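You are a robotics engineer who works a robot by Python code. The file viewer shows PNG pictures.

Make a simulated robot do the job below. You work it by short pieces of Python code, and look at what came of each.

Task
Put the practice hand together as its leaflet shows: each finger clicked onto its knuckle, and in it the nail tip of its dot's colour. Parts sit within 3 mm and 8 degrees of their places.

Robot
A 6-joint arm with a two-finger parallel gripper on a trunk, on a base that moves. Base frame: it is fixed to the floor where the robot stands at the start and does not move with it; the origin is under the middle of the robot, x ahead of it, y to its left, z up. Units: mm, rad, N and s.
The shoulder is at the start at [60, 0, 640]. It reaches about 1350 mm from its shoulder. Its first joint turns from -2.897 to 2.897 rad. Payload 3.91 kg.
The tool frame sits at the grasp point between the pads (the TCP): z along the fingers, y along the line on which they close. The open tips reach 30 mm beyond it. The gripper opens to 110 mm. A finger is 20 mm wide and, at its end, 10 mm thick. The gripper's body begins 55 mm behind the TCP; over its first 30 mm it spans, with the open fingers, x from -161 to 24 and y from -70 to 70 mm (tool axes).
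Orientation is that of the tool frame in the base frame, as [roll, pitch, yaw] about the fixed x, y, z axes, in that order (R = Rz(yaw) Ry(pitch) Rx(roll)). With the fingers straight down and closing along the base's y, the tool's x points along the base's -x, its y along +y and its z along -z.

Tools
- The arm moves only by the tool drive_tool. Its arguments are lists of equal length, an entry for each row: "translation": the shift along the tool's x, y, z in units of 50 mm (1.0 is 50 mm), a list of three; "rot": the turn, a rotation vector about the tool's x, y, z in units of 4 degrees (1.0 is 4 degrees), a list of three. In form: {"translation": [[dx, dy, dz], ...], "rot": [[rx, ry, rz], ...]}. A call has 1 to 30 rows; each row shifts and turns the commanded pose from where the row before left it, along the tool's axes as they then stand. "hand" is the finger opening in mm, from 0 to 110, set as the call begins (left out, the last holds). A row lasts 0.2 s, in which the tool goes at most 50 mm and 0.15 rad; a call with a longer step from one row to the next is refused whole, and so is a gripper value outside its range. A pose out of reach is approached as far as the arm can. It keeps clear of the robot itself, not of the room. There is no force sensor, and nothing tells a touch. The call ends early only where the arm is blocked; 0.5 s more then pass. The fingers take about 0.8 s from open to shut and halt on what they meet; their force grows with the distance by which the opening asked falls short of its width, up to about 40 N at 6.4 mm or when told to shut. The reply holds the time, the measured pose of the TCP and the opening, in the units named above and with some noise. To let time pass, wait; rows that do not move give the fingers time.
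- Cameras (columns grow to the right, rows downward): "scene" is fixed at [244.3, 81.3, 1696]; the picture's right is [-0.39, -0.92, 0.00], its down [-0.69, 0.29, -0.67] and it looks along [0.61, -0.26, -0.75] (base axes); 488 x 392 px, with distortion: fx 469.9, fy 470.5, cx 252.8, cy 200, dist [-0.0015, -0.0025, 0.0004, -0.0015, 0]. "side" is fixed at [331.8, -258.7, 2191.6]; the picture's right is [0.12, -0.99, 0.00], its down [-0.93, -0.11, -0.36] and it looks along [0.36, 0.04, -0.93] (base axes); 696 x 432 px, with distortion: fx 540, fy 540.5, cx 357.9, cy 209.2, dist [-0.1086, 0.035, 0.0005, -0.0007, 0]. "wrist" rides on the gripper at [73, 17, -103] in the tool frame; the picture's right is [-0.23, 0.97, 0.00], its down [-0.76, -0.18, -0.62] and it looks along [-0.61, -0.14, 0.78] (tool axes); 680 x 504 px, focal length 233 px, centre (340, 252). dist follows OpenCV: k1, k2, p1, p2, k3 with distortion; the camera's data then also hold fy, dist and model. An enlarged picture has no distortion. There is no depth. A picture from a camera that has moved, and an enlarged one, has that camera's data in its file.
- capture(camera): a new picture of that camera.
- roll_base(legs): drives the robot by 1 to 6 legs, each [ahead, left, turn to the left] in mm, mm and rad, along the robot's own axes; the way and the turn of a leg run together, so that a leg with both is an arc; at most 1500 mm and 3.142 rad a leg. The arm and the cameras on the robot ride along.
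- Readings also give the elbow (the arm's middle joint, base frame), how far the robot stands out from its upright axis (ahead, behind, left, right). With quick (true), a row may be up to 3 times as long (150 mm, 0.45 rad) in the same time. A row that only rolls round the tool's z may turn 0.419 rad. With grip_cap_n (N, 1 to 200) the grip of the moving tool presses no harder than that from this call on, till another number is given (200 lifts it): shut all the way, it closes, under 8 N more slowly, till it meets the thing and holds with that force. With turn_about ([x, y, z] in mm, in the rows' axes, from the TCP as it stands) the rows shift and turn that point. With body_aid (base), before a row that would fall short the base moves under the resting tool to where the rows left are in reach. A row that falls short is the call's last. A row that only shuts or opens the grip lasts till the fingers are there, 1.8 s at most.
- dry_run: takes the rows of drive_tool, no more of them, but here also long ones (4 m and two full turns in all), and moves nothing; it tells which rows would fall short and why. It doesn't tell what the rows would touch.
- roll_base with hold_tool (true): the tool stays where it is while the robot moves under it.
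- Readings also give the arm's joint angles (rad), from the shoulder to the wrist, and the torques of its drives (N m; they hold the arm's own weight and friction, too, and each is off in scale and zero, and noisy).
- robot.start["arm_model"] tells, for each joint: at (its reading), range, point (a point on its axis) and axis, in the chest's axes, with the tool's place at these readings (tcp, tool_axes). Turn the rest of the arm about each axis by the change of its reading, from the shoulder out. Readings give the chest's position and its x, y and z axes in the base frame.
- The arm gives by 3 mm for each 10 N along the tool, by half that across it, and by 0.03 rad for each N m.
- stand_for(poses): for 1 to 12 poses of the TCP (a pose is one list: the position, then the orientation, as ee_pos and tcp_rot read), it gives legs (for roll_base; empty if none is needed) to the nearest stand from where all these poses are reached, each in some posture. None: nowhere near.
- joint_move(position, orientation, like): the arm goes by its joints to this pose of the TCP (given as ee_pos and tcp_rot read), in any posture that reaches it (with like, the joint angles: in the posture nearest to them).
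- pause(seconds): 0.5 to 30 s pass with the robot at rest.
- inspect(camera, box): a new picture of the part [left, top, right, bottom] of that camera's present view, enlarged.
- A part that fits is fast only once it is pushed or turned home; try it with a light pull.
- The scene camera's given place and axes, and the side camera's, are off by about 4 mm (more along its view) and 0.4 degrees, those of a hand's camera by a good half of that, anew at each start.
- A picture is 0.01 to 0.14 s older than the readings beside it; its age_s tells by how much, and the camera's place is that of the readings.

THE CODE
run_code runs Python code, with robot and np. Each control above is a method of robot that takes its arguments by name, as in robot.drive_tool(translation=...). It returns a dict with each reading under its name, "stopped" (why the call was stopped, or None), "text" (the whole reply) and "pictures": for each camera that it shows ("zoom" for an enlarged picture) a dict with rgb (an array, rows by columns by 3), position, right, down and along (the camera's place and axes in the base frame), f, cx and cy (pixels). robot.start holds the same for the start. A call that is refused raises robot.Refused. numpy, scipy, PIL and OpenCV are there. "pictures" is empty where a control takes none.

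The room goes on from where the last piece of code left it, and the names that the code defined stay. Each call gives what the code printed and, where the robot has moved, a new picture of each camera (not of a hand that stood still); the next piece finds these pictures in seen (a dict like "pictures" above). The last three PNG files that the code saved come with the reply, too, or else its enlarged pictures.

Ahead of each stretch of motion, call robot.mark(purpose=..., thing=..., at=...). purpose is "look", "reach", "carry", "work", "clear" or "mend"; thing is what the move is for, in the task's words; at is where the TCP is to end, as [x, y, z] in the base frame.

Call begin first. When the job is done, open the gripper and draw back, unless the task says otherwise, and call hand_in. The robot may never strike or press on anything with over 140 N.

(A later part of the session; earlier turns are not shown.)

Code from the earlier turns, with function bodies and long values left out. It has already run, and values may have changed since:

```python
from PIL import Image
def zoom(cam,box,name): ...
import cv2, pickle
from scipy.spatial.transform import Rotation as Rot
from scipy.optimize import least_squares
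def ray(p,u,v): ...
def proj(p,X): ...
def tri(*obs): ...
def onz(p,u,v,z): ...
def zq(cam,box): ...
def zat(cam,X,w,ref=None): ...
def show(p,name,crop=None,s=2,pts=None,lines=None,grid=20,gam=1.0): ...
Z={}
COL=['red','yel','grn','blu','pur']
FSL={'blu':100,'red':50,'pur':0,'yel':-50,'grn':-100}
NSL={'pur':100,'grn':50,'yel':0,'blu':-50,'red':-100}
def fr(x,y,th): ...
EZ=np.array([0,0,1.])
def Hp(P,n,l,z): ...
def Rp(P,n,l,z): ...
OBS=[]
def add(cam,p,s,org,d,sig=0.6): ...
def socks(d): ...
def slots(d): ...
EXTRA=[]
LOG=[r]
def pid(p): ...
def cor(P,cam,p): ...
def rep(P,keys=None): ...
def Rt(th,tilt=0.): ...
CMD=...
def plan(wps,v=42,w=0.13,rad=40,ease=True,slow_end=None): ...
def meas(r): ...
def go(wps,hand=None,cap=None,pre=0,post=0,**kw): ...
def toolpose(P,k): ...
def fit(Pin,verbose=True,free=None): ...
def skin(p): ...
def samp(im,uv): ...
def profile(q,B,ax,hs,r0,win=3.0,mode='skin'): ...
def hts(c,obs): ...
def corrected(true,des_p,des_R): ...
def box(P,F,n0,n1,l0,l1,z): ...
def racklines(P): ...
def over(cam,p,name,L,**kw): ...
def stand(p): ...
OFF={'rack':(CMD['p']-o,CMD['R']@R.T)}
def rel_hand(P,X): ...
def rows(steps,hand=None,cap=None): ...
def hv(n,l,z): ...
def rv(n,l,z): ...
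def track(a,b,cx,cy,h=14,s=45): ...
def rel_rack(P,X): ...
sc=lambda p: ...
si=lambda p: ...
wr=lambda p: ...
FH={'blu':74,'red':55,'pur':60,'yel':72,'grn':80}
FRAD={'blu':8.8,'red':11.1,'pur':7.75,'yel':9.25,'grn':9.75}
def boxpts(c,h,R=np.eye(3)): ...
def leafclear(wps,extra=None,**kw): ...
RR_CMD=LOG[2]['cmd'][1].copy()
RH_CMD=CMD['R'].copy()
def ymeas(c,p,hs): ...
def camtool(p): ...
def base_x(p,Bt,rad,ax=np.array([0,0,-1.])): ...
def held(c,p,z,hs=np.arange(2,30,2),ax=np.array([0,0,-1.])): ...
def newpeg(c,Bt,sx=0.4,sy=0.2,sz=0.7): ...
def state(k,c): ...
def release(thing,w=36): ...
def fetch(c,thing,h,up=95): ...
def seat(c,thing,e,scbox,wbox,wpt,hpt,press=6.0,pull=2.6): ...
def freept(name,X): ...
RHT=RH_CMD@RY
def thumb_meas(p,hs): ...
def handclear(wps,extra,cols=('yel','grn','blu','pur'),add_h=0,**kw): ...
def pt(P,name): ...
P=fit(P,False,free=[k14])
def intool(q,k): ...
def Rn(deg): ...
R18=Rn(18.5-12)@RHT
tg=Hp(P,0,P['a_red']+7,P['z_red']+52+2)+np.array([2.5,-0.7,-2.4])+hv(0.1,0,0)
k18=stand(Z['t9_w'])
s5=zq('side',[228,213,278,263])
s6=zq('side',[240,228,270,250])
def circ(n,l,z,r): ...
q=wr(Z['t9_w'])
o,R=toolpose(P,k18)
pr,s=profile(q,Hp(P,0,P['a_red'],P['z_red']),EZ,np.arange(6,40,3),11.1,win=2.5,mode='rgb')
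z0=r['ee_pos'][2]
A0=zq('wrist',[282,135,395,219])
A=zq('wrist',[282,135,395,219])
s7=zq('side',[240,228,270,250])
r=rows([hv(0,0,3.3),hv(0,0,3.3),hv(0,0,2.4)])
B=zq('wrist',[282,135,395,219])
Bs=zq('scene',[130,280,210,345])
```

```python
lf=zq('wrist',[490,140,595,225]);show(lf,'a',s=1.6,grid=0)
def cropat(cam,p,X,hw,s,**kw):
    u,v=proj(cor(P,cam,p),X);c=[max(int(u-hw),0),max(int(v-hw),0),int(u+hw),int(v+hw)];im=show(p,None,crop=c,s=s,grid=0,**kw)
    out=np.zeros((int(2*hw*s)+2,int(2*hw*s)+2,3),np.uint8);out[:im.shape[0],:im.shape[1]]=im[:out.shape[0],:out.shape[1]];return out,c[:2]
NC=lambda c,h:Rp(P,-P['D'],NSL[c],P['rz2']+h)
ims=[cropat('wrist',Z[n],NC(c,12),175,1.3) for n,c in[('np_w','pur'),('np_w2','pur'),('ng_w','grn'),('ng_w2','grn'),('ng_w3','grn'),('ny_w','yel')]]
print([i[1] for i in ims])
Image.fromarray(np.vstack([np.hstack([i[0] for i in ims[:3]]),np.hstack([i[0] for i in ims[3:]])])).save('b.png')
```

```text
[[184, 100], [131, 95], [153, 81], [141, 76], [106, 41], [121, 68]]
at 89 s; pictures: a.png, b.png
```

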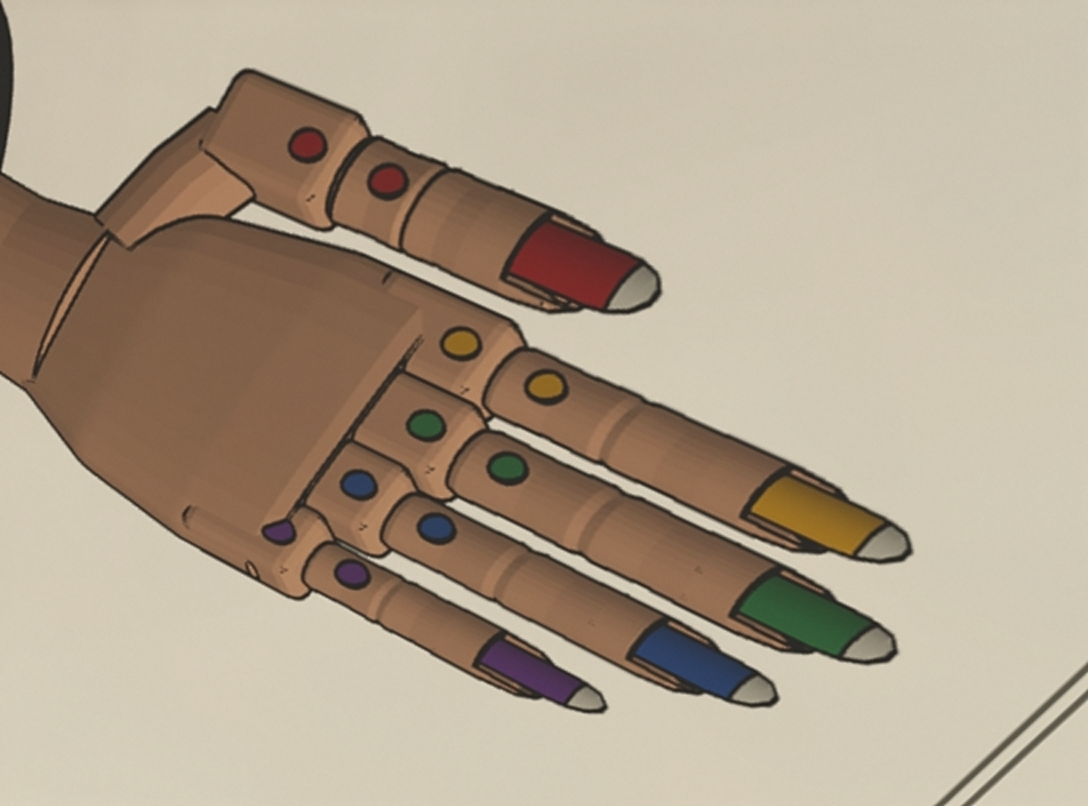

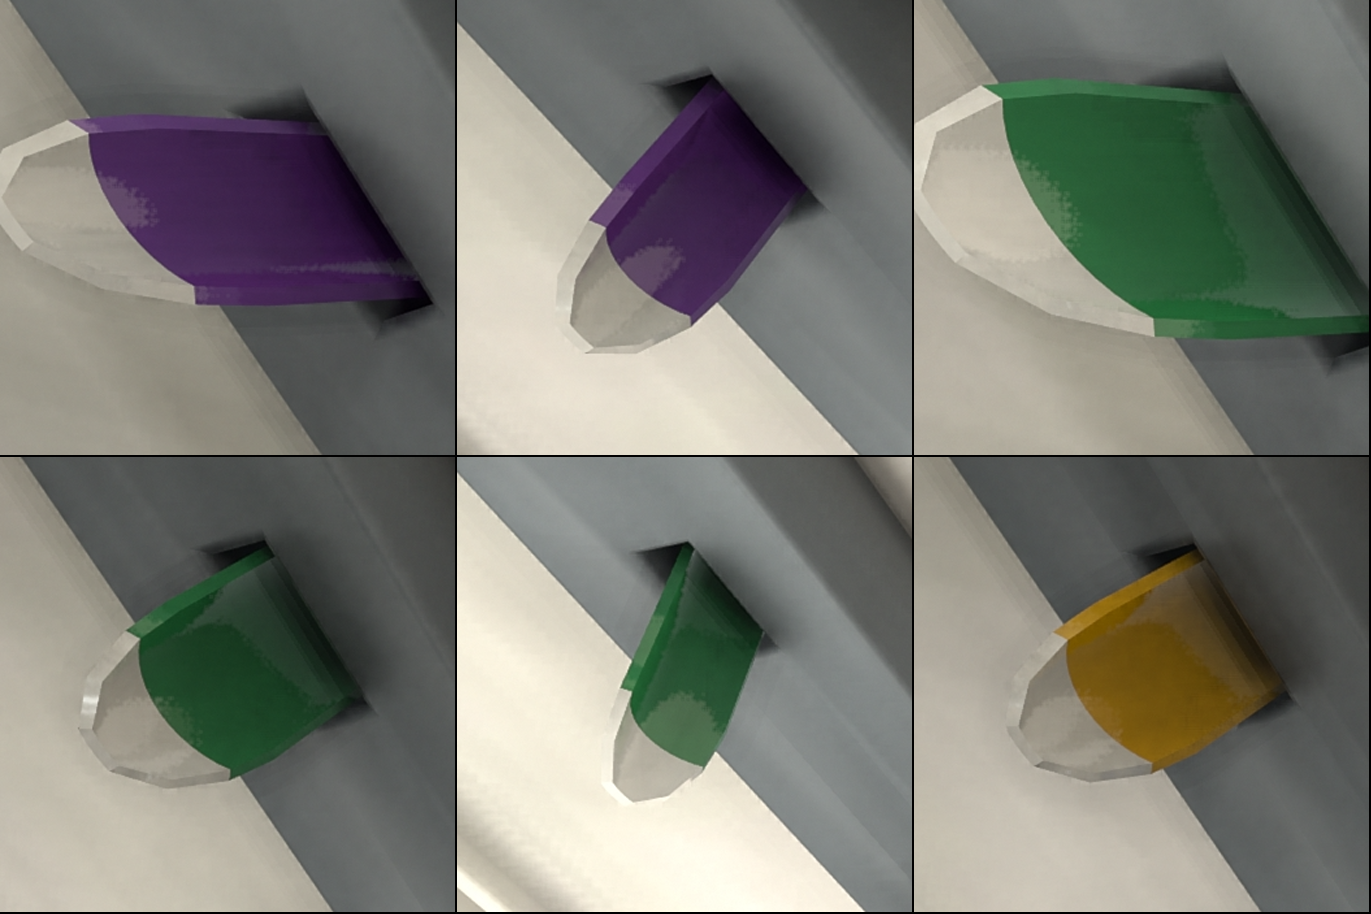

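```python
kp=stand(Z['np_w']);kr=stand(Z['np_w2']);ky=stand(Z['ng_w'])
print(kp==pid(Z['ng_w2']),kr==pid(Z['ng_w3']),ky==pid(Z['ny_w']))
add('wrist',Z['np_w'],1.3,(184,100),{'slot.pur.BL':(305,90),'slot.pur.BR':(433,303)},sig=2)
add('wrist',Z['np_w2'],1.3,(131,95),{'slot.pur.BL':(254,72),'slot.pur.BR':(363,206),'slot.pur.FL':(191,85)},sig=2)
add('wrist',Z['ng_w'],1.3,(153,81),{'slot.grn.BL':(315,62)},sig=2)
add('wrist',Z['ng_w2'],1.3,(141,76),{'slot.grn.BL':(265,83),'slot.grn.BR':(369,253)},sig=2)
add('wrist',Z['ng_w3'],1.3,(106,41),{'slot.grn.BL':(234,84),'slot.grn.BR':(320,192),'slot.grn.FL':(175,94)},sig=2)
add('wrist',Z['ny_w'],1.3,(121,68),{'slot.yel.BL':(281,86),'slot.yel.BR':(381,244)},sig=2)
P=fit(P,False,free=[kp,kr,ky])
def rel_nail(c,X): return rel_rack(P,X)-[-P['D']+P['no'],NSL[c],P['rz2']-P['rz']]
def tn(c,name,obs):
    X,e=tri(*[(cor(P,cam,Z[n]),org[0]+u/s,org[1]+v/s) for cam,n,s,org,u,v in obs]);print(c,name,rel_nail(c,X),e)
W0=('wrist','np_w',1.3,(184,100));W1=('wrist','np_w2',1.3,(131,95));W2=('wrist','ng_w',1.3,(153,81));W3=('wrist','ng_w2',1.3,(141,76));W4=('wrist','ng_w3',1.3,(106,41))
for nm,a,b in[('Lin',(89,134),(149,227)),('Lout',(80,120),(133,221)),('Rin',(195,286),(233,315)),('Rout',(196,304),(234,326)),('tip',(3,195),(114,321))]: tn('pur',nm,[W0+a,W1+b])
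for nm,a,b,c_ in[('Lin',(88,99),(140,181),(174,233)),('Rin',(240,318),(229,309),(245,308)),('tip',(7,186),(93,274),(157,331))]: tn('grn',nm,[W2+a,W3+b,W4+c_])
for nm,a,b in[('Lout',(74,85),(129,173)),('Rout',(241,336),(231,322))]: tn('grn',nm,[W2+a,W3+b])
G1=('wrist','g2_w2',2,(0,0));G2=('wrist','g_w2',2,(0,0))
tn('red','Lin',[G1+(627,767),G2+(590,816),('scene','r_sc2',2.5,(0,0),938,570)]);tn('red','Rin',[G1+(706,879),G2+(620,878),('scene','r_sc2',2.5,(0,0),983,551)])
tn('blu','Lin',[G1+(235,195),G2+(448,521),('scene','r_sc2',2.5,(0,0),784,713)]);tn('blu','Rin',[G1+(316,315),G2+(475,580),('scene','r_sc2',2.5,(0,0),816,697)])
# finger tip from above
q=wr(Z['p_w2']);zt=P['z_grn']+80
show(Z['g_w5'],'a',s=2.2,grid=0,crop=[140,0,480,504],gam=0.8)
show(Z['g2_w4'],'b',s=1.6,grid=0,crop=[140,60,520,504],gam=0.8)
```

```text
True True True
rms 0.8772109532347819
pur Lin [ 1.04  3.47 17.14] [0.03 0.03]
pur Lout [ 0.82  4.15 17.23] [0.23 0.23]
pur Rin [ 1.04 -3.67 17.09] [0.02 0.02]
pur Rout [ 0.44 -4.42 17.15] [0.03 0.03]
pur tip [-0.27  0.97 24.15] [0.03 0.03]
grn Lin [ 1.19  5.12 17.24] [0.21 0.1  0.11]
grn Rin [ 1.21 -4.99 17.21] [0.21 0.21 0.1 ]
grn tip [-0.24  1.41 25.17] [0.04 0.1  0.07]
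grn Lout [ 0.8   5.82 17.22] [0.1 0.1]
grn Rout [ 0.47 -5.8  17.08] [0.21 0.21]
red Lin [ 1.53  6.41 17.14] [0.31 0.11 0.36]
red Rin [ 0.05 -6.7  14.11] [1.05 0.26 0.94]
blu Lin [ 0.96  4.62 17.08] [0.08 0.21 0.29]
blu Rin [-0.07 -4.2  15.4 ] [0.25 0.27 0.07]
at 89 s; pictures: a.png, b.png
```

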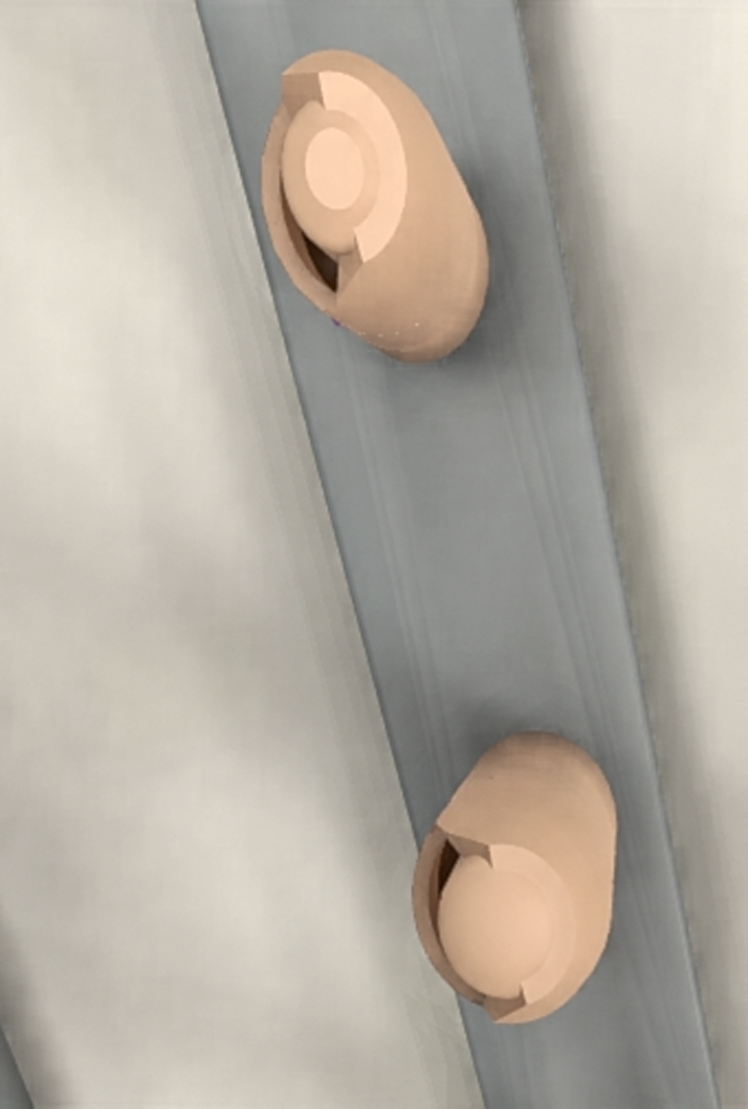

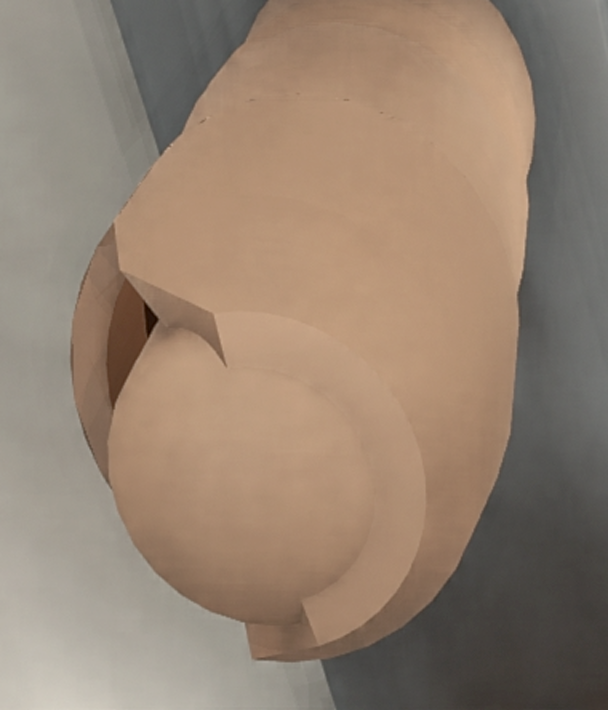

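```python
def arc(C,r,a0,a1,N,Lf,n=30): return np.array([C-r*np.cos(a)*N+r*np.sin(a)*Lf for a in np.radians(np.linspace(a0,a1,n))])
def rectify(q,C,N,Lf,hw=12,s=30,gam=0.8):
    g=(np.arange(2*hw*s)+0.5)/s-hw;X=C+g[None,:,None]*N-g[:,None,None]*Lf
    uv=proj(q,X.reshape(-1,3)).reshape(len(g),len(g),2).astype(np.float32)
    im=cv2.remap(q['rgb'],uv[...,0]-0.5,uv[...,1]-0.5,cv2.INTER_CUBIC);im=(255*(im/255.)**gam).astype(np.uint8);return np.ascontiguousarray(im)
def rings(im,rs,hw=12,s=30,c=(0,0)):
    for r_ in rs:
        for a in np.radians(np.arange(0,360,7.5)): cv2.circle(im,(int(((hw+c[0]+r_*np.cos(a))*s-0.5)*16),int(((hw-c[1]+r_*np.sin(a))*s-0.5)*16)),14,(0,255,0),-1,cv2.LINE_AA,4)
    return im
_,NR,LR=fr(0,0,P['rth']);_,NH,LH=fr(0,0,P['hth'])
ims=[]
for nm,c in[('g_w5','pur'),('g_w5','yel'),('g2_w4','yel')]:
    ims.append(np.vstack([rings(rectify(wr(Z[nm]),Rp(P,0,FSL[c],P['rz']+FH[c]-dz),NR,LR,hw=11,s=20),rs,hw=11,s=20) for dz,rs in[(13,[FRAD[c],FRAD[c]-1.2,FRAD[c]-3.2]),(1,[FRAD[c]-3.2])]]))
Image.fromarray(np.hstack(ims)).save('a.png')
```

```text
at 89 s; pictures: a.png
```

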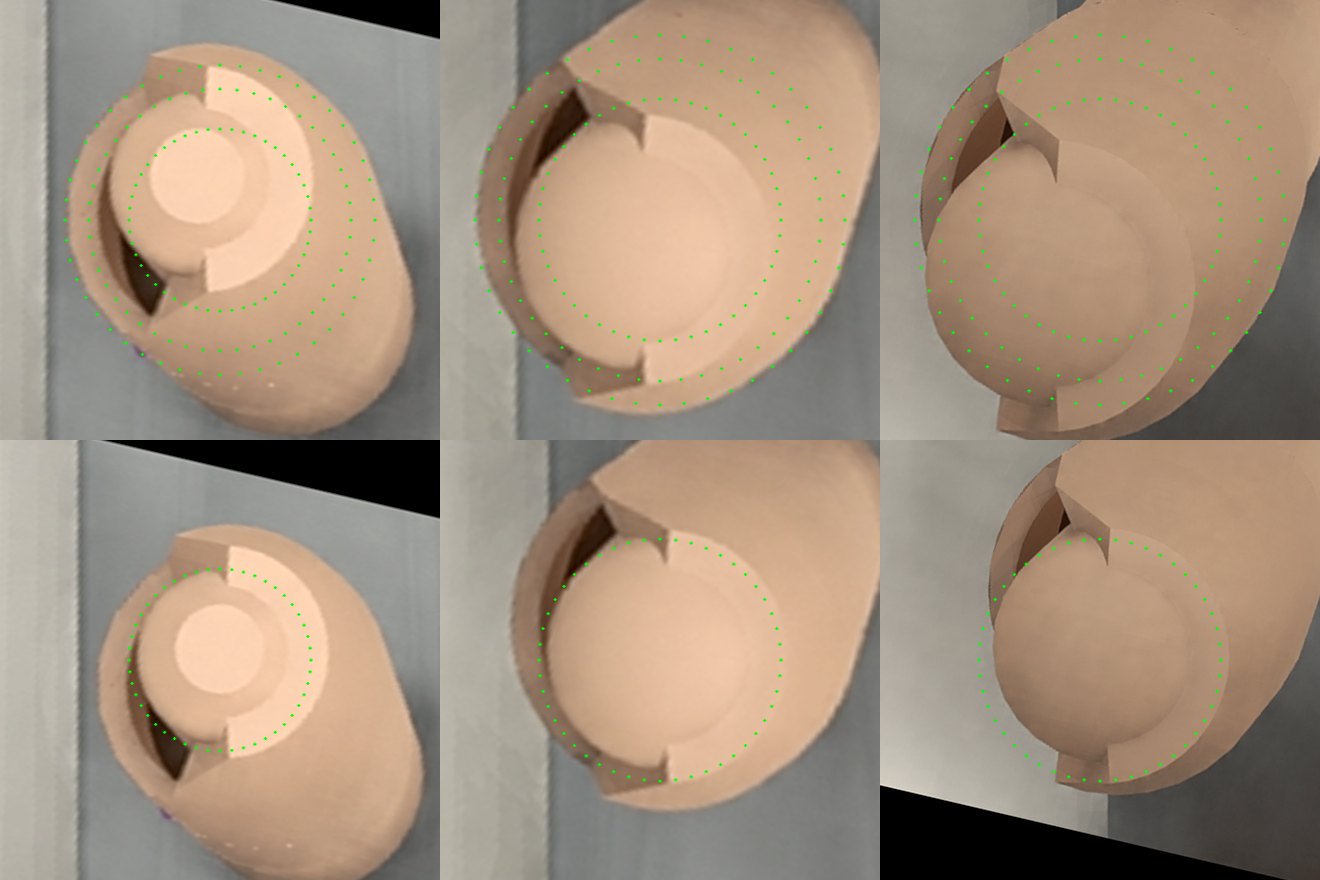

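```python
BLOCK=([-34,0,-77],[10,16,18.5])
release('thumb (red dot)',w=32)
c0=CMD['p'].copy();up=-CMD['R'][:,2]
def NP(c,h,n=0,l=0): return Rp(P,-P['D']+P['no']+n,NSL[c]+l,P['rz2']+h)
OFF['nail']=np.array([1.5,-2.0,-1.2])
tg=NP('red',25+8+30)+OFF['nail']
wp=[(c0+up*55,None),(Hp(P,0,75,1115),RH_CMD@Rot.from_rotvec([0,-0.1,0]).as_matrix()),(Hp(P,0,-110,1115),RH_CMD),(NP('red',150,l=45),RR_CMD),(tg+[0,0,22],RR_CMD),(tg,RR_CMD)]
kw=dict(rad=[25,35,70,60,14],v=45)
cl=leafclear(wp,**kw);hc=handclear(wp,[BLOCK,([0,0,-10],[10,32,40])],**kw);print(cl,hc);assert cl[0]>20 and hc[0]>3
robot.mark(purpose='reach',thing='red nail tip',at=list(NP('red',44.5)))
tr,ro,p_,R_=plan(wp,**kw)
# the pads narrow once they are clear of the thumb, in the same flowing move
def drive(tr,ro,**a):
    r=robot.drive_tool(translation=tr,rot=ro,**a)
    p,R=CMD['p'].copy(),CMD['R'].copy()
    for t,w in zip(tr,ro): p=p+R@np.array(t)*50;R=R@Rot.from_rotvec(np.array(w)*np.radians(4)).as_matrix()
    CMD['p'],CMD['R']=p,R;r['cmd']=(p.copy(),R.copy());LOG.append(r);m,Rm=meas(r)
    print(f"t={r['time']} rows={len(tr)} stopped={r['stopped']} w={r['width']} cmd={p} meas-cmd(tool)={R.T@(m-p)} rot(mrad)={Rot.from_matrix(R.T@Rm).as_rotvec()*1000} tq={r['joint torques']}")
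    return r
r=drive(tr,ro)
Z['nr_h']=zq('wrist',[300,155,385,218]);Z['nr_hs']=zq('scene',[305,120,365,175]);k19=stand(Z['nr_h'])
Z['hand_sc']=zq('scene',[150,245,230,340]);Z['hand_sc1']=zq('scene',[165,245,225,293]);Z['hand_sc2']=zq('scene',[145,285,205,333]);Z['hand_si']=zq('side',[240,215,310,259])
show(Z['nr_h'],'a',s=2,grid=0,crop=[170,60,470,400],gam=0.8);show(Z['hand_sc'],'b',s=2,grid=0,crop=[60,0,430,392])
```

```text
t=89.4 rows=1 stopped=None w=32.3 cmd=[680.62  62.8  962.32] meas-cmd(tool)=[ 0.82 -2.46 -2.26] rot(mrad)=[-1.67 -0.35 -2.62] tq=[0.2, -29.99, 0.38, -27.89, -0.16, 0.56, -0.24]
(np.float64(134.4), 23) (4.9, 0, 3)
t=95.4 rows=23 stopped=None w=32.3 cmd=[ 997.51 -488.46  882.64] meas-cmd(tool)=[ 1.13 -1.79 -2.17] rot(mrad)=[ 2.68 -0.61  2.53] tq=[-0.33, -41.32, -0.07, -27.33, 0.07, -0.05, -0.18]
at 95 s; pictures: scene, wrist, side, a.png, b.png
```

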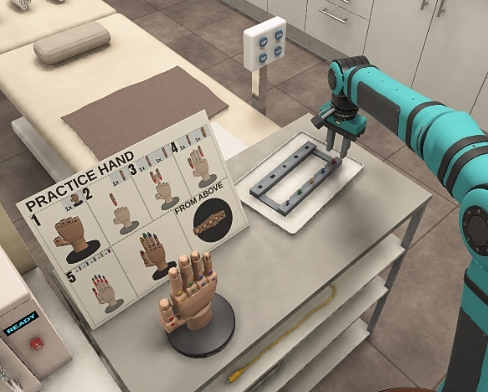

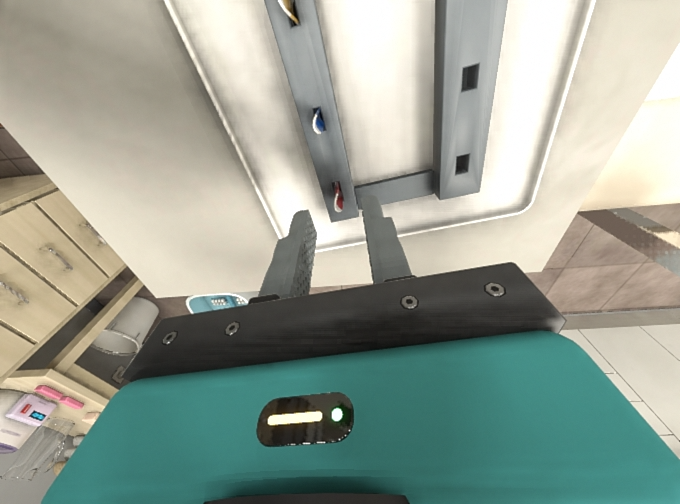

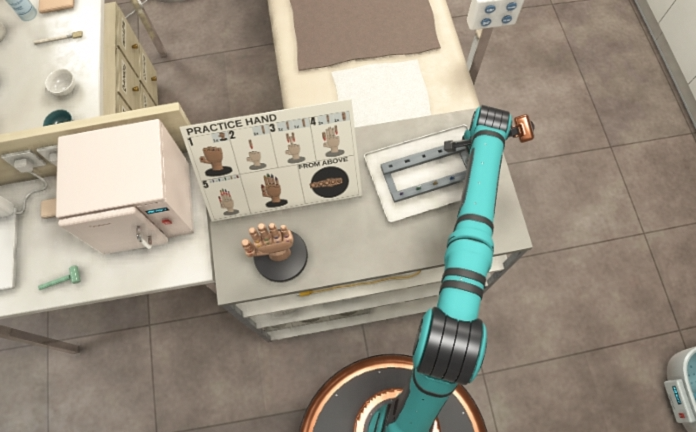

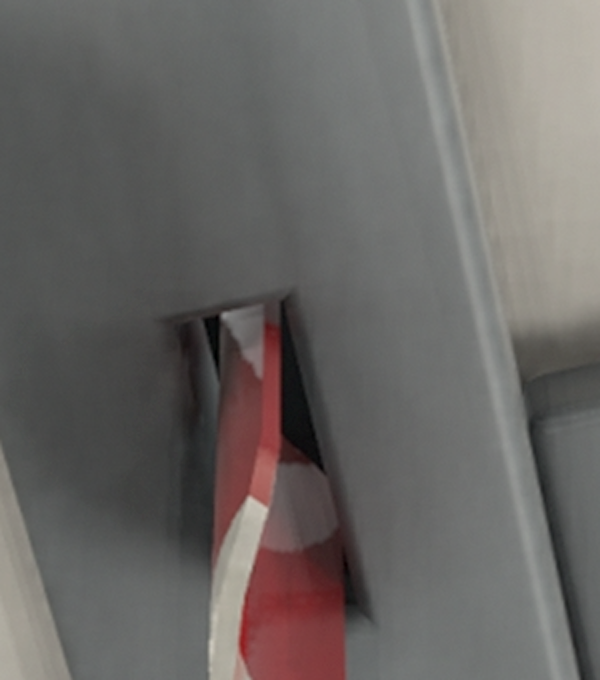

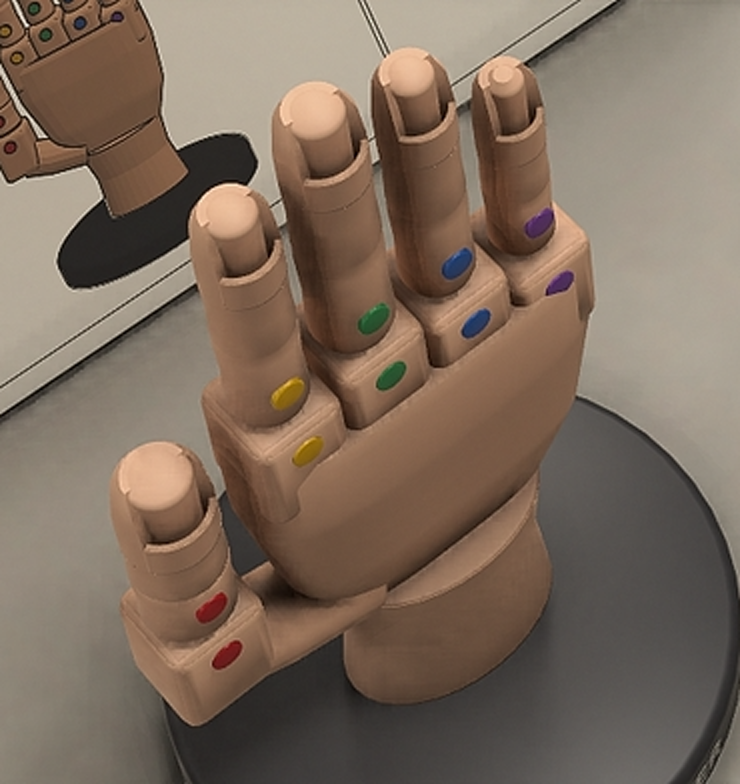

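```python
def hue_mask(im,c):
    hsv=cv2.cvtColor(im,cv2.COLOR_RGB2HSV).astype(int);h,s,v=hsv[...,0],hsv[...,1],hsv[...,2]
    m={'red':((h<4)|(h>170))&(s>110),'yel':(h>=18)&(h<=30)&(s>150),'grn':(h>50)&(h<90)&(s>70),'blu':(h>98)&(h<122)&(s>70),'pur':(h>125)&(h<160)&(s>60)}[c]
    return m&(v>25)
def dotcheck(p):
    q=sc(p)
    for c in COL:
        X=Hp(P,-P['dr_'+c],P.get('a_'+c,0),P['z_'+c]+P['dz']);u,v=proj(q,X)
        n,lab,st,ce=cv2.connectedComponentsWithStats(hue_mask(p['rgb'],c).astype(np.uint8))
        i=min([i for i in range(1,n) if st[i,4]>30],key=lambda i:np.hypot(*(ce[i]+0.5-[u,v])))
        o,d=ray(q,*(ce[i]+0.5));Y=o+d*((X-o)@NH)/(d@NH);print(c,'dot off (l,z) mm',((Y-X)@LH).round(2),(Y-X)[2].round(2))
dotcheck(Z['hand_sc'])
Z['nr_h']=zq('wrist',[295,165,385,232]);Z['nr_h2']=zq('wrist',[270,85,383,169]);Z['nr_h3']=zq('wrist',[410,135,510,209])
show(Z['nr_h'],'a',s=2,grid=0,crop=[220,70,520,460],gam=0.8);show(Z['nr_hs'],'b',s=2,grid=0,crop=[100,100,400,380])
```

```text
red dot off (l,z) mm -0.05 -0.41
yel dot off (l,z) mm 0.14 -0.12
grn dot off (l,z) mm 0.09 -0.16
blu dot off (l,z) mm 0.2 -0.27
pur dot off (l,z) mm 0.18 -0.34
at 95 s; pictures: a.png, b.png
```

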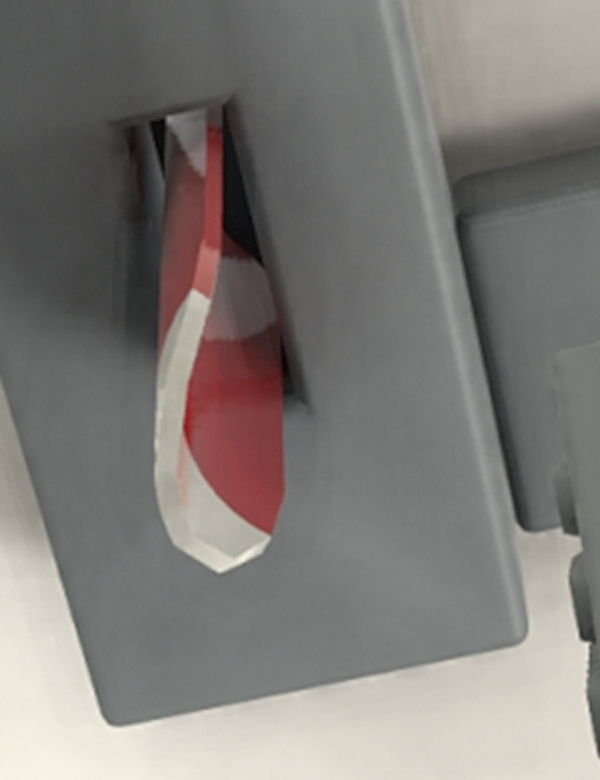

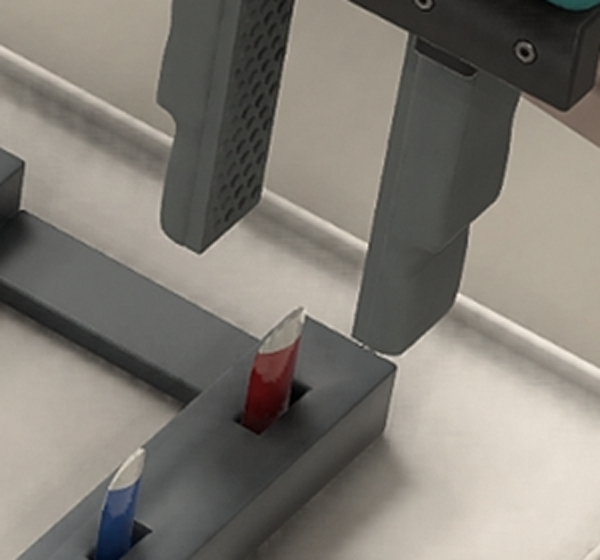

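```python
add('wrist',Z['nr_h'],2,(220,70),{'slot.red.FL':(110,124),'slot.red.BL':(232,96),'slot.red.BR':(312,412),'nbar.FR':(108,728),'nbar.BR':(531,641)},sig=2)
add('scene',Z['nr_hs'],2,(100,100),{f'pad.{k19}.1.1.320':(201,254),f'pad.{k19}.1.-1.320':(262,206),f'pad.{k19}.-1.1.320':(352,339)},sig=0.7)
P=fit(P,True,free=[k19])
o,R=toolpose(P,k19);print('tcp rel nail slot',rel_nail('red',o),'rot',Rot.from_matrix(Rt(P['rth']).T@R).as_rotvec()*1000,'cmd-true',CMD['p']-o)
for nm,(u,v) in dict(Lin=(211,297),Lout=(194,288),Rin=(271,538)).items(): print(nm,rel_nail('red',onz(wr(Z['nr_h']),220+u/2,70+v/2,P['rz2']+17.15)))
tp=CMD['p']+NP('red',44.3)-o
r=go([(np.r_[tp[:2],CMD['p'][2]-8],None),(tp,None)],rad=5,v=8,hand=14)
Z['nr_o']=zq('wrist',[295,180,385,247]);Z['nr_os']=zq('scene',[305,130,365,185]);k20=stand(Z['nr_o'])
show(Z['nr_o'],'a',s=2,grid=0,crop=[170,60,520,460],gam=0.8);show(Z['nr_os'],'b',s=2.5,grid=0,crop=[150,80,370,290])
```

```text
rms 0.8943520890562794
  big scene sock.red.BR [-1.89 -0.89]
  big wrist slot.yel.BR [1.14 2.24]
  big wrist slot.red.FL [ 7.4  -0.66]
tcp rel nail slot [-0.72 -2.11 63.14] rot [ 2.06 -2.91  3.34] cmd-true [ 1.24  0.21 -1.34]
Lin [ 1.34  6.19 17.15]
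Lout [ 0.69  6.79 17.15]
Rin [ 1.22 -6.34 17.15]
t=96.5 rows=3 stopped=None w=14.3 cmd=[ 997.26 -486.24  863.8 ] meas-cmd(tool)=[-0.02 -1.95 -0.71] rot(mrad)=[3.87 1.39 2.53] tq=[0.26, -42.64, 0.57, -27.58, 0.11, -0.06, -0.18]
at 97 s; pictures: scene, wrist, side, a.png, b.png
```

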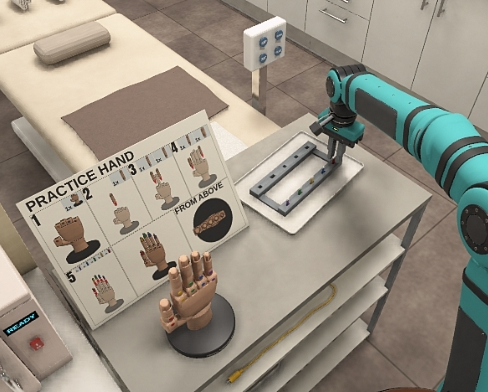

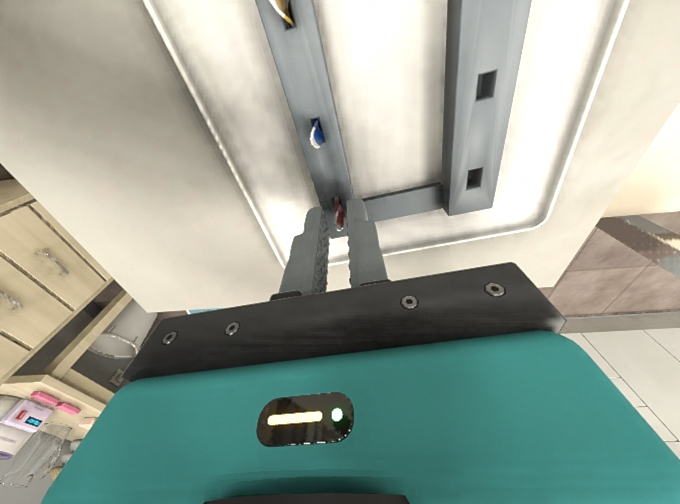

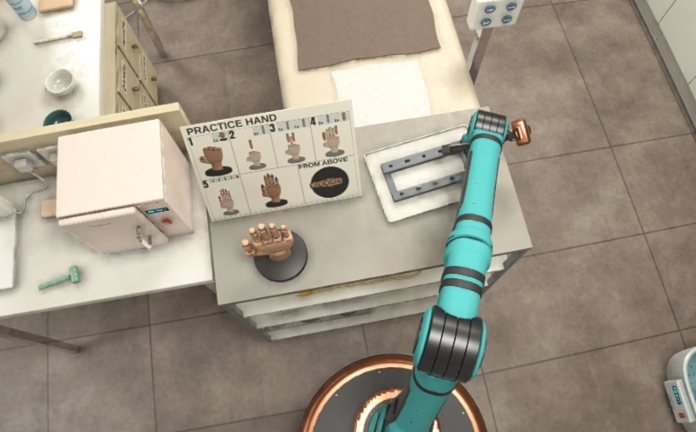

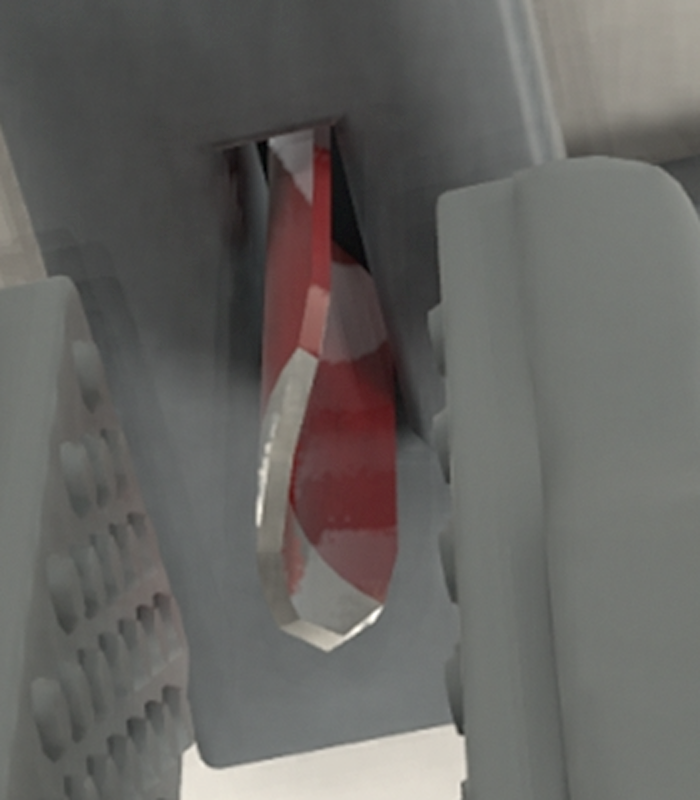

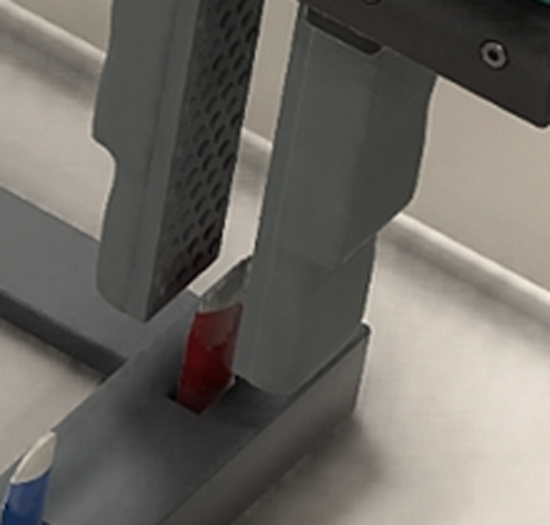

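```python
OBS[:]=[o for o in OBS if not(o[1] is Z['nr_h'] and o[2]=='slot.red.FL')]
freept('free.rLin',NP('red',17.15,1.34,6.19));freept('free.rRin',NP('red',17.15,1.22,-6.34))
add('wrist',Z['nr_o'],2,(170,60),{'slot.red.BL':(345,116),'nbar.FR':(202,770),'free.rLin':(318,359),'free.rRin':(384,604)},sig=1.5)
add('scene',Z['nr_os'],2.5,(150,80),{f'pad.{k20}.1.1.140':(146,323),f'pad.{k20}.1.-1.140':(220,258)},sig=0.7)
P=fit(P,False,free=[k20])
o,R=toolpose(P,k20);e=rel_nail('red',o);print('tcp rel nail slot',e,'rot',Rot.from_matrix(Rt(P['rth']).T@R).as_rotvec()*1000,'cmd-true',CMD['p']-o)
assert abs(e[0])<0.8 and 43<e[2]<45.5
r=go([],hand=0,cap=20,post=1)
Z['nr_c']=zq('wrist',[295,180,385,247]);Z['nr_cs']=zq('scene',[305,130,365,185])
show(Z['nr_c'],'a',s=2,grid=0,crop=[170,60,520,460],gam=0.7)
```

```text
rms 0.9027258596381392
tcp rel nail slot [-0.48  0.95 44.  ] rot [ 0.38 -3.21  1.84] cmd-true [ 2.08 -0.44 -1.04]
t=98.0 rows=1 stopped=None w=3.0 cmd=[ 997.26 -486.24  863.8 ] meas-cmd(tool)=[-0.02 -1.73 -1.01] rot(mrad)=[5.86 2.4  0.53] tq=[0.73, -40.95, -0.47, -25.85, -0.02, 0.13, -0.19]
at 98 s; pictures: scene, wrist, side, a.png
```

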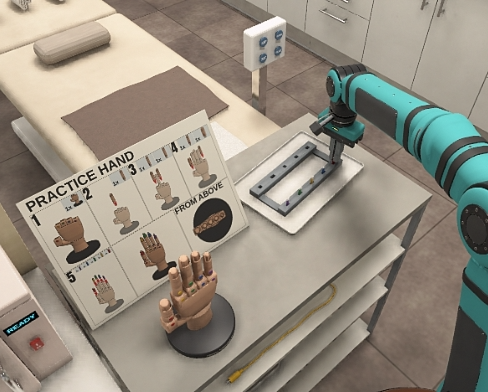

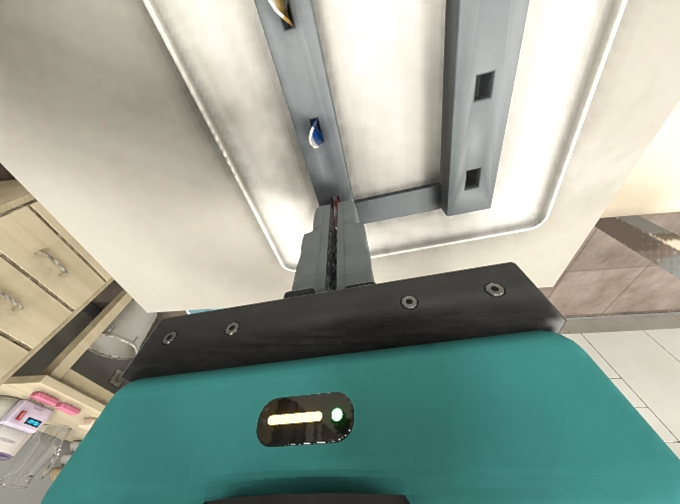

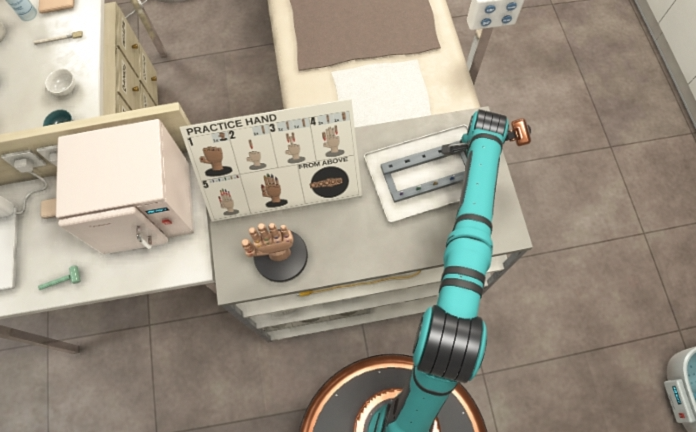

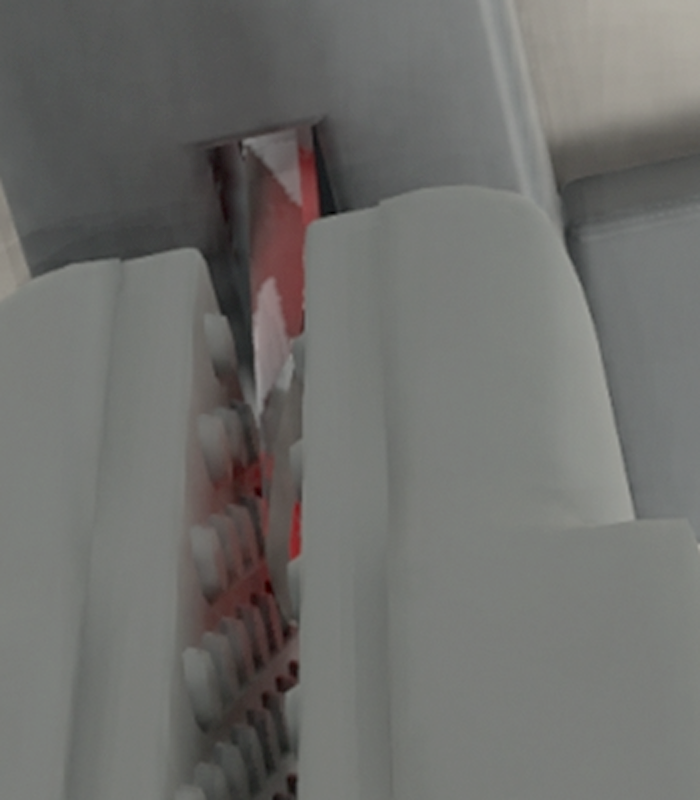

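```python
print('rack (blue nail) scene px',track(Z['nr_os'],Z['nr_cs'],160,268,h=22,s=8),'bar corner',track(Z['nr_os'],Z['nr_cs'],290,245,h=15,s=8),'gripper screw',track(Z['nr_os'],Z['nr_cs'],347,102,h=14,s=8))
print('wrist: slot',track(Z['nr_o'],Z['nr_c'],310,112,h=22,s=25),'bar edge',track(Z['nr_o'],Z['nr_c'],455,125,h=22,s=25))
q=sc(Z['nr_cs']);X=NP('red',100);print('px/mm n,l,z',[proj(q,X+v)-proj(q,X) for v in(NR,LR,EZ)])
print([l['joint torques'] for l in LOG[-3:]])
show(Z['nr_cs'],'b',s=4,grid=0,crop=[180,130,320,280],gam=0.7)
```

```text
rack (blue nail) scene px (array([0.74, 0.68]), np.float32(0.992075)) bar corner (array([1.12, 1.31]), np.float32(0.99533045)) gripper screw (array([ 0.14, -1.14]), np.float32(0.9523297))
wrist: slot (array([-11.58,   0.45]), np.float32(0.8031047)) bar edge (array([-8.22,  4.59]), np.float32(0.75390524))
px/mm n,l,z [array([-2.34, -1.22]), array([-1.59,  1.37]), array([ 0.4 , -2.17])]
[[-0.33, -41.32, -0.07, -27.33, 0.07, -0.05, -0.18], [0.26, -42.64, 0.57, -27.58, 0.11, -0.06, -0.18], [0.73, -40.95, -0.47, -25.85, -0.02, 0.13, -0.19]]
at 98 s; pictures: b.png
```

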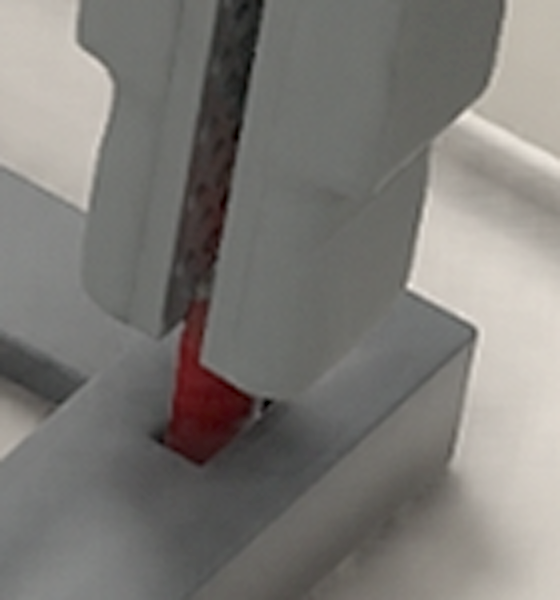

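```python
robot.mark(purpose='carry',thing='red nail tip',at=list(Hp(P,-7,P['a_red'],P['z_red']+55+32)))
r=rows([rv(0.3,0,2),rv(0.3,0,4),rv(0.2,0,6),rv(0,0,8)])
Z['nr_l']=zq('wrist',[300,175,375,231]);Z['nr_ls']=zq('scene',[310,130,360,175]);k21=stand(Z['nr_l'])
show(Z['nr_l'],'a',s=2,grid=0,crop=[170,60,470,460],gam=0.7);show(Z['nr_ls'],'b',s=3,grid=0,crop=[130,90,330,320],gam=0.7)
```

```text
t=99.3 rows=4 stopped=None w=3.0 cmd=[ 997.98 -485.9   883.8 ] meas-cmd(tool)=[ 2.37 -1.73 -0.51] rot(mrad)=[5.86 2.4  0.53] tq=[0.47, -42.43, -0.18, -27.87, 0.07, -0.01, -0.25]
at 99 s; pictures: scene, wrist, side, a.png, b.png
```

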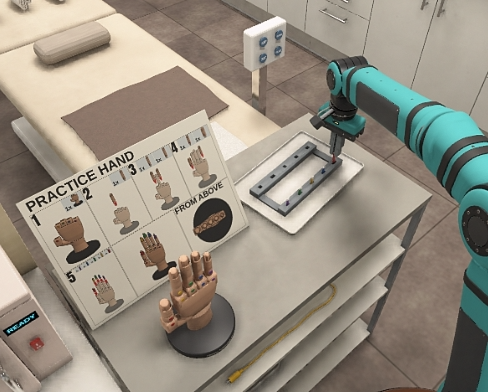

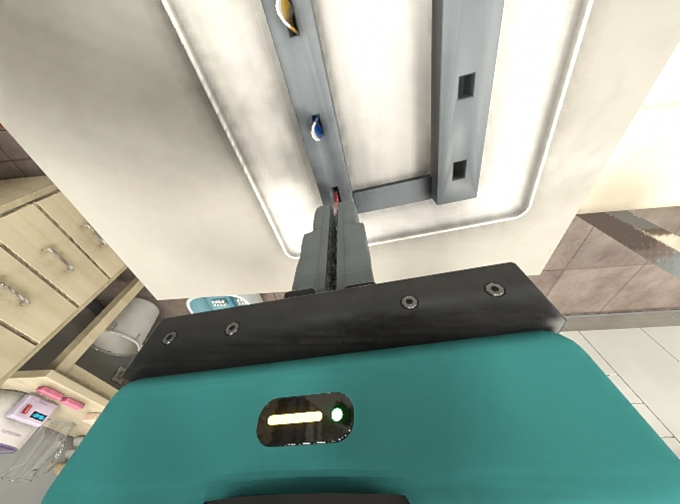

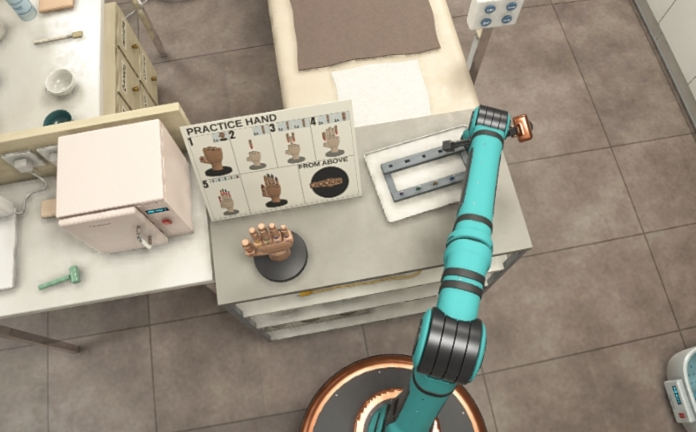

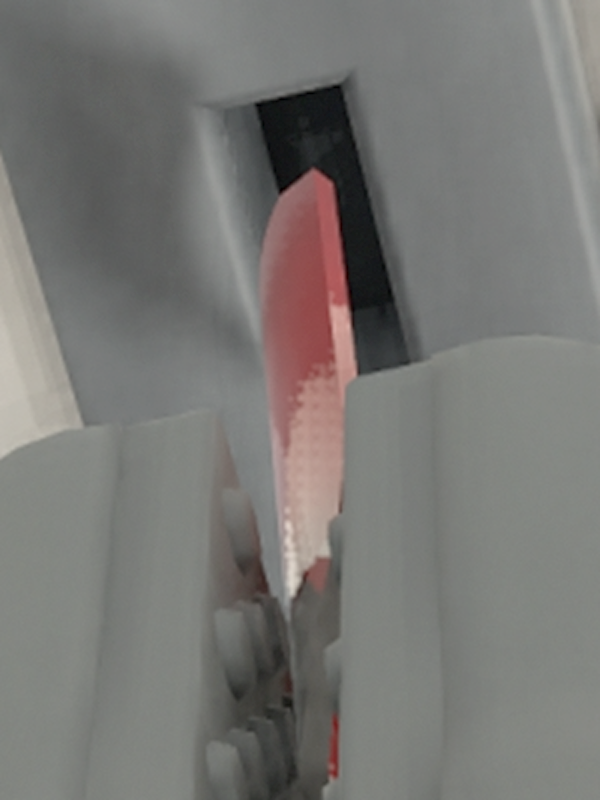

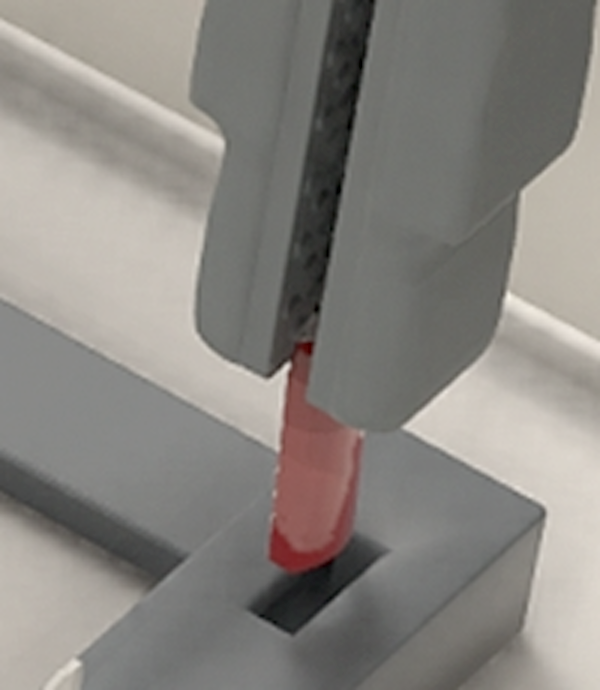

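```python
add('wrist',Z['nr_l'],2,(170,60),{f'pad.{k21}.1.1.30':(346,380),f'pad.{k21}.-1.1.30':(218,408)},sig=2)
add('scene',Z['nr_ls'],3,(130,90),{f'pad.{k21}.1.1.30':(269,378),f'pad.{k21}.-1.1.30':(306,399)},sig=0.6)
P['rack_dn']=0
# this stand: the rack has shifted a little, so tie it by the slot seen in both cameras
freept('free.s1',pt(P,'slot.red.BL'));freept('free.s2',pt(P,'slot.red.FL'))
add('wrist',Z['nr_l'],2,(170,60),{'free.s1':(354,69),'free.s2':(205,107)},sig=3)
add('scene',Z['nr_ls'],3,(130,90),{'free.s1':(247,608),'free.s2':(293,635)},sig=0.6)
EXTRA.append(lambda P:[(pt(P,n)[2]-P['rz2'])/0.1 for n in('free.s1','free.s2')])
P=fit(P,False,free=[k21,'free.s']);print('slot shift',rel_rack(P,pt(P,'free.s1'))-rel_rack(P,pt(P,'slot.red.BL')),rel_rack(P,pt(P,'free.s2'))-rel_rack(P,pt(P,'slot.red.FL')))
NW={'red':15.3,'grn':12.9,'yel':12.1,'blu':11.5,'pur':9.5};NCH={'red':6.27,'grn':5.05,'yel':4.7,'blu':4.45,'pur':3.57}
def nailgeo(c,x):
    "x: bottom mid-shell apex (3), rotvec (3), Ri, phi, Lb -> function (angle, outer?, height) in the tool frame"
    Rm=Rot.from_rotvec(x[3:6]).as_matrix();Ri,phi,Lb=x[6:9]
    def f(a,o,h):
        a=np.atleast_1d(a);r=Ri+o;h=np.broadcast_to(h,a.shape)
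        return x[:3]+np.stack([r*np.sin(a),Ri+0.5-r*np.cos(a),-h],1)@Rm.T
    return f
def ncurves(c,x,q):
    f=nailgeo(c,x);Ri,phi,Lb=x[6:9];hs=np.linspace(0,Lb-5,6);A=np.linspace(-phi,phi,25);one=np.ones(6)
    d=Rot.from_rotvec(x[3:6]).as_matrix().T@(q['position']-f(0.,0,8)[0]);a0=np.arctan2(d[0],-d[1]-Ri)
    a_s=a0-np.pi/2 if a0>0 else a0+np.pi/2;a_s=np.clip(a_s,-phi,phi);pb=np.arcsin(NCH[c]/Ri)
    C={'Lo':f(one*phi,1,hs),'Li':f(one*phi,0,hs),'Ro':f(-one*phi,1,hs),'Bo':f(A,1,0),'sil':f(one*a_s,1,hs*Lb/(Lb-5)),'BLo':f(phi,1,0),'BLi':f(phi,0,0),'BRo':f(-phi,1,0),'WLo':f(pb,1,Lb),'WLi':f(pb,0,Lb),'Wo':f(A/phi*pb,1,Lb)}
    return {k:proj(q,v) for k,v in C.items()}
def cdist(Cv,p):
    if len(Cv)==1: return list(Cv[0]-p)
    a,b=Cv[:-1],Cv[1:];t=np.clip(((p-a)*(b-a)).sum(1)/((b-a)**2).sum(1),0,1);D=p-a-t[:,None]*(b-a);i=np.argmin((D**2).sum(1));e=(b-a)[i]/np.linalg.norm((b-a)[i])
    return [np.sign(e[0]*D[i,1]-e[1]*D[i,0])*np.linalg.norm(D[i])]
def nailfit(c,views,x0,sd0):
    def res(x):
        r=list((x-x0)/sd0)
        for q,s,org,sig,picks in views:
            C=ncurves(c,x,q)
            for k,u,v in picks: r+=[d/sig for d in cdist(C[k],np.array([org[0]+u/s,org[1]+v/s]))]
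        return r
    s=least_squares(res,x0,x_scale=sd0,loss='soft_l1',f_scale=2);sd=np.sqrt(np.diag(np.linalg.inv(s.jac.T@s.jac)))
    print('apex',s.x[:3],sd[:3],'rot deg',np.degrees(s.x[3:6]),np.degrees(sd[3:6]),'Ri,phi,Lb',s.x[6].round(2),np.degrees(s.x[7]).round(1),s.x[8].round(2),'res',np.round(s.fun[9:],1))
    return s.x
qw=camtool(Z['nr_l']);qs=intool(sc(Z['nr_ls']),k21)
x0=np.array([-0.9,-3,52,0.1,0,0,8.45,np.radians(53),25]);sd0=np.array([1,3,3,0.2,0.03,0.02,0.15,0.05,2])
V=[(qw,2,(170,60),1.2,[('BLo',315,167),('BLi',332,181),('Li',349,310),('Li',356,372),('Lo',333,305),('Lo',340,380),('Bo',285,197),('Bo',268,228),('sil',263,320),('sil',272,420),('sil',281,510),('WLo',309,572)]),
   (qs,3,(130,90),0.6,[('BLo',270,563),('Bo',292,573),('Bo',325,565),('Bo',345,548),('Ro',357,490),('Ro',362,440),('Li',277,470),('Li',284,400)])]
xr=nailfit('red',V,x0,sd0)
def nshow(c,x,p,q,name,extra=[],**kw):
    C=ncurves(c,x,q);return show(p,name,lines=[C[k] for k in('Lo','Li','Ro','Bo','sil','Wo')]+extra,grid=0,**kw)
a=nshow('red',xr,Z['nr_l'],qw,None,s=1.8,crop=[250,110,400,440],gam=0.7);b=nshow('red',xr,Z['nr_ls'],qs,None,s=5.4,crop=[190,185,280,295],gam=0.7)
Image.fromarray(np.hstack([a,b])).save('a.png')
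```

```text
rms 0.8949837179561483
slot shift [ 0.01 -0.27 -0.01] [-0.85 -0.21  0.01]
apex [-1.84 -3.43 57.42] [0.22 0.07 0.23] rot deg [ 3.45 -0.83 -1.62] [0.27 0.97 0.86] Ri,phi,Lb 8.63 55.6 33.45 res [-0.1 -2.5  0.6 -2.1  0.1  0.2 -1.1 -0.6 -1.5 -2.4 -0.6 -1.2 -2.   8.8 -0.4  1.2  4.1 -2.  -2.1  0.4 -1.5 -0.1 -2.2 -2. ]
at 99 s; pictures: a.png
```

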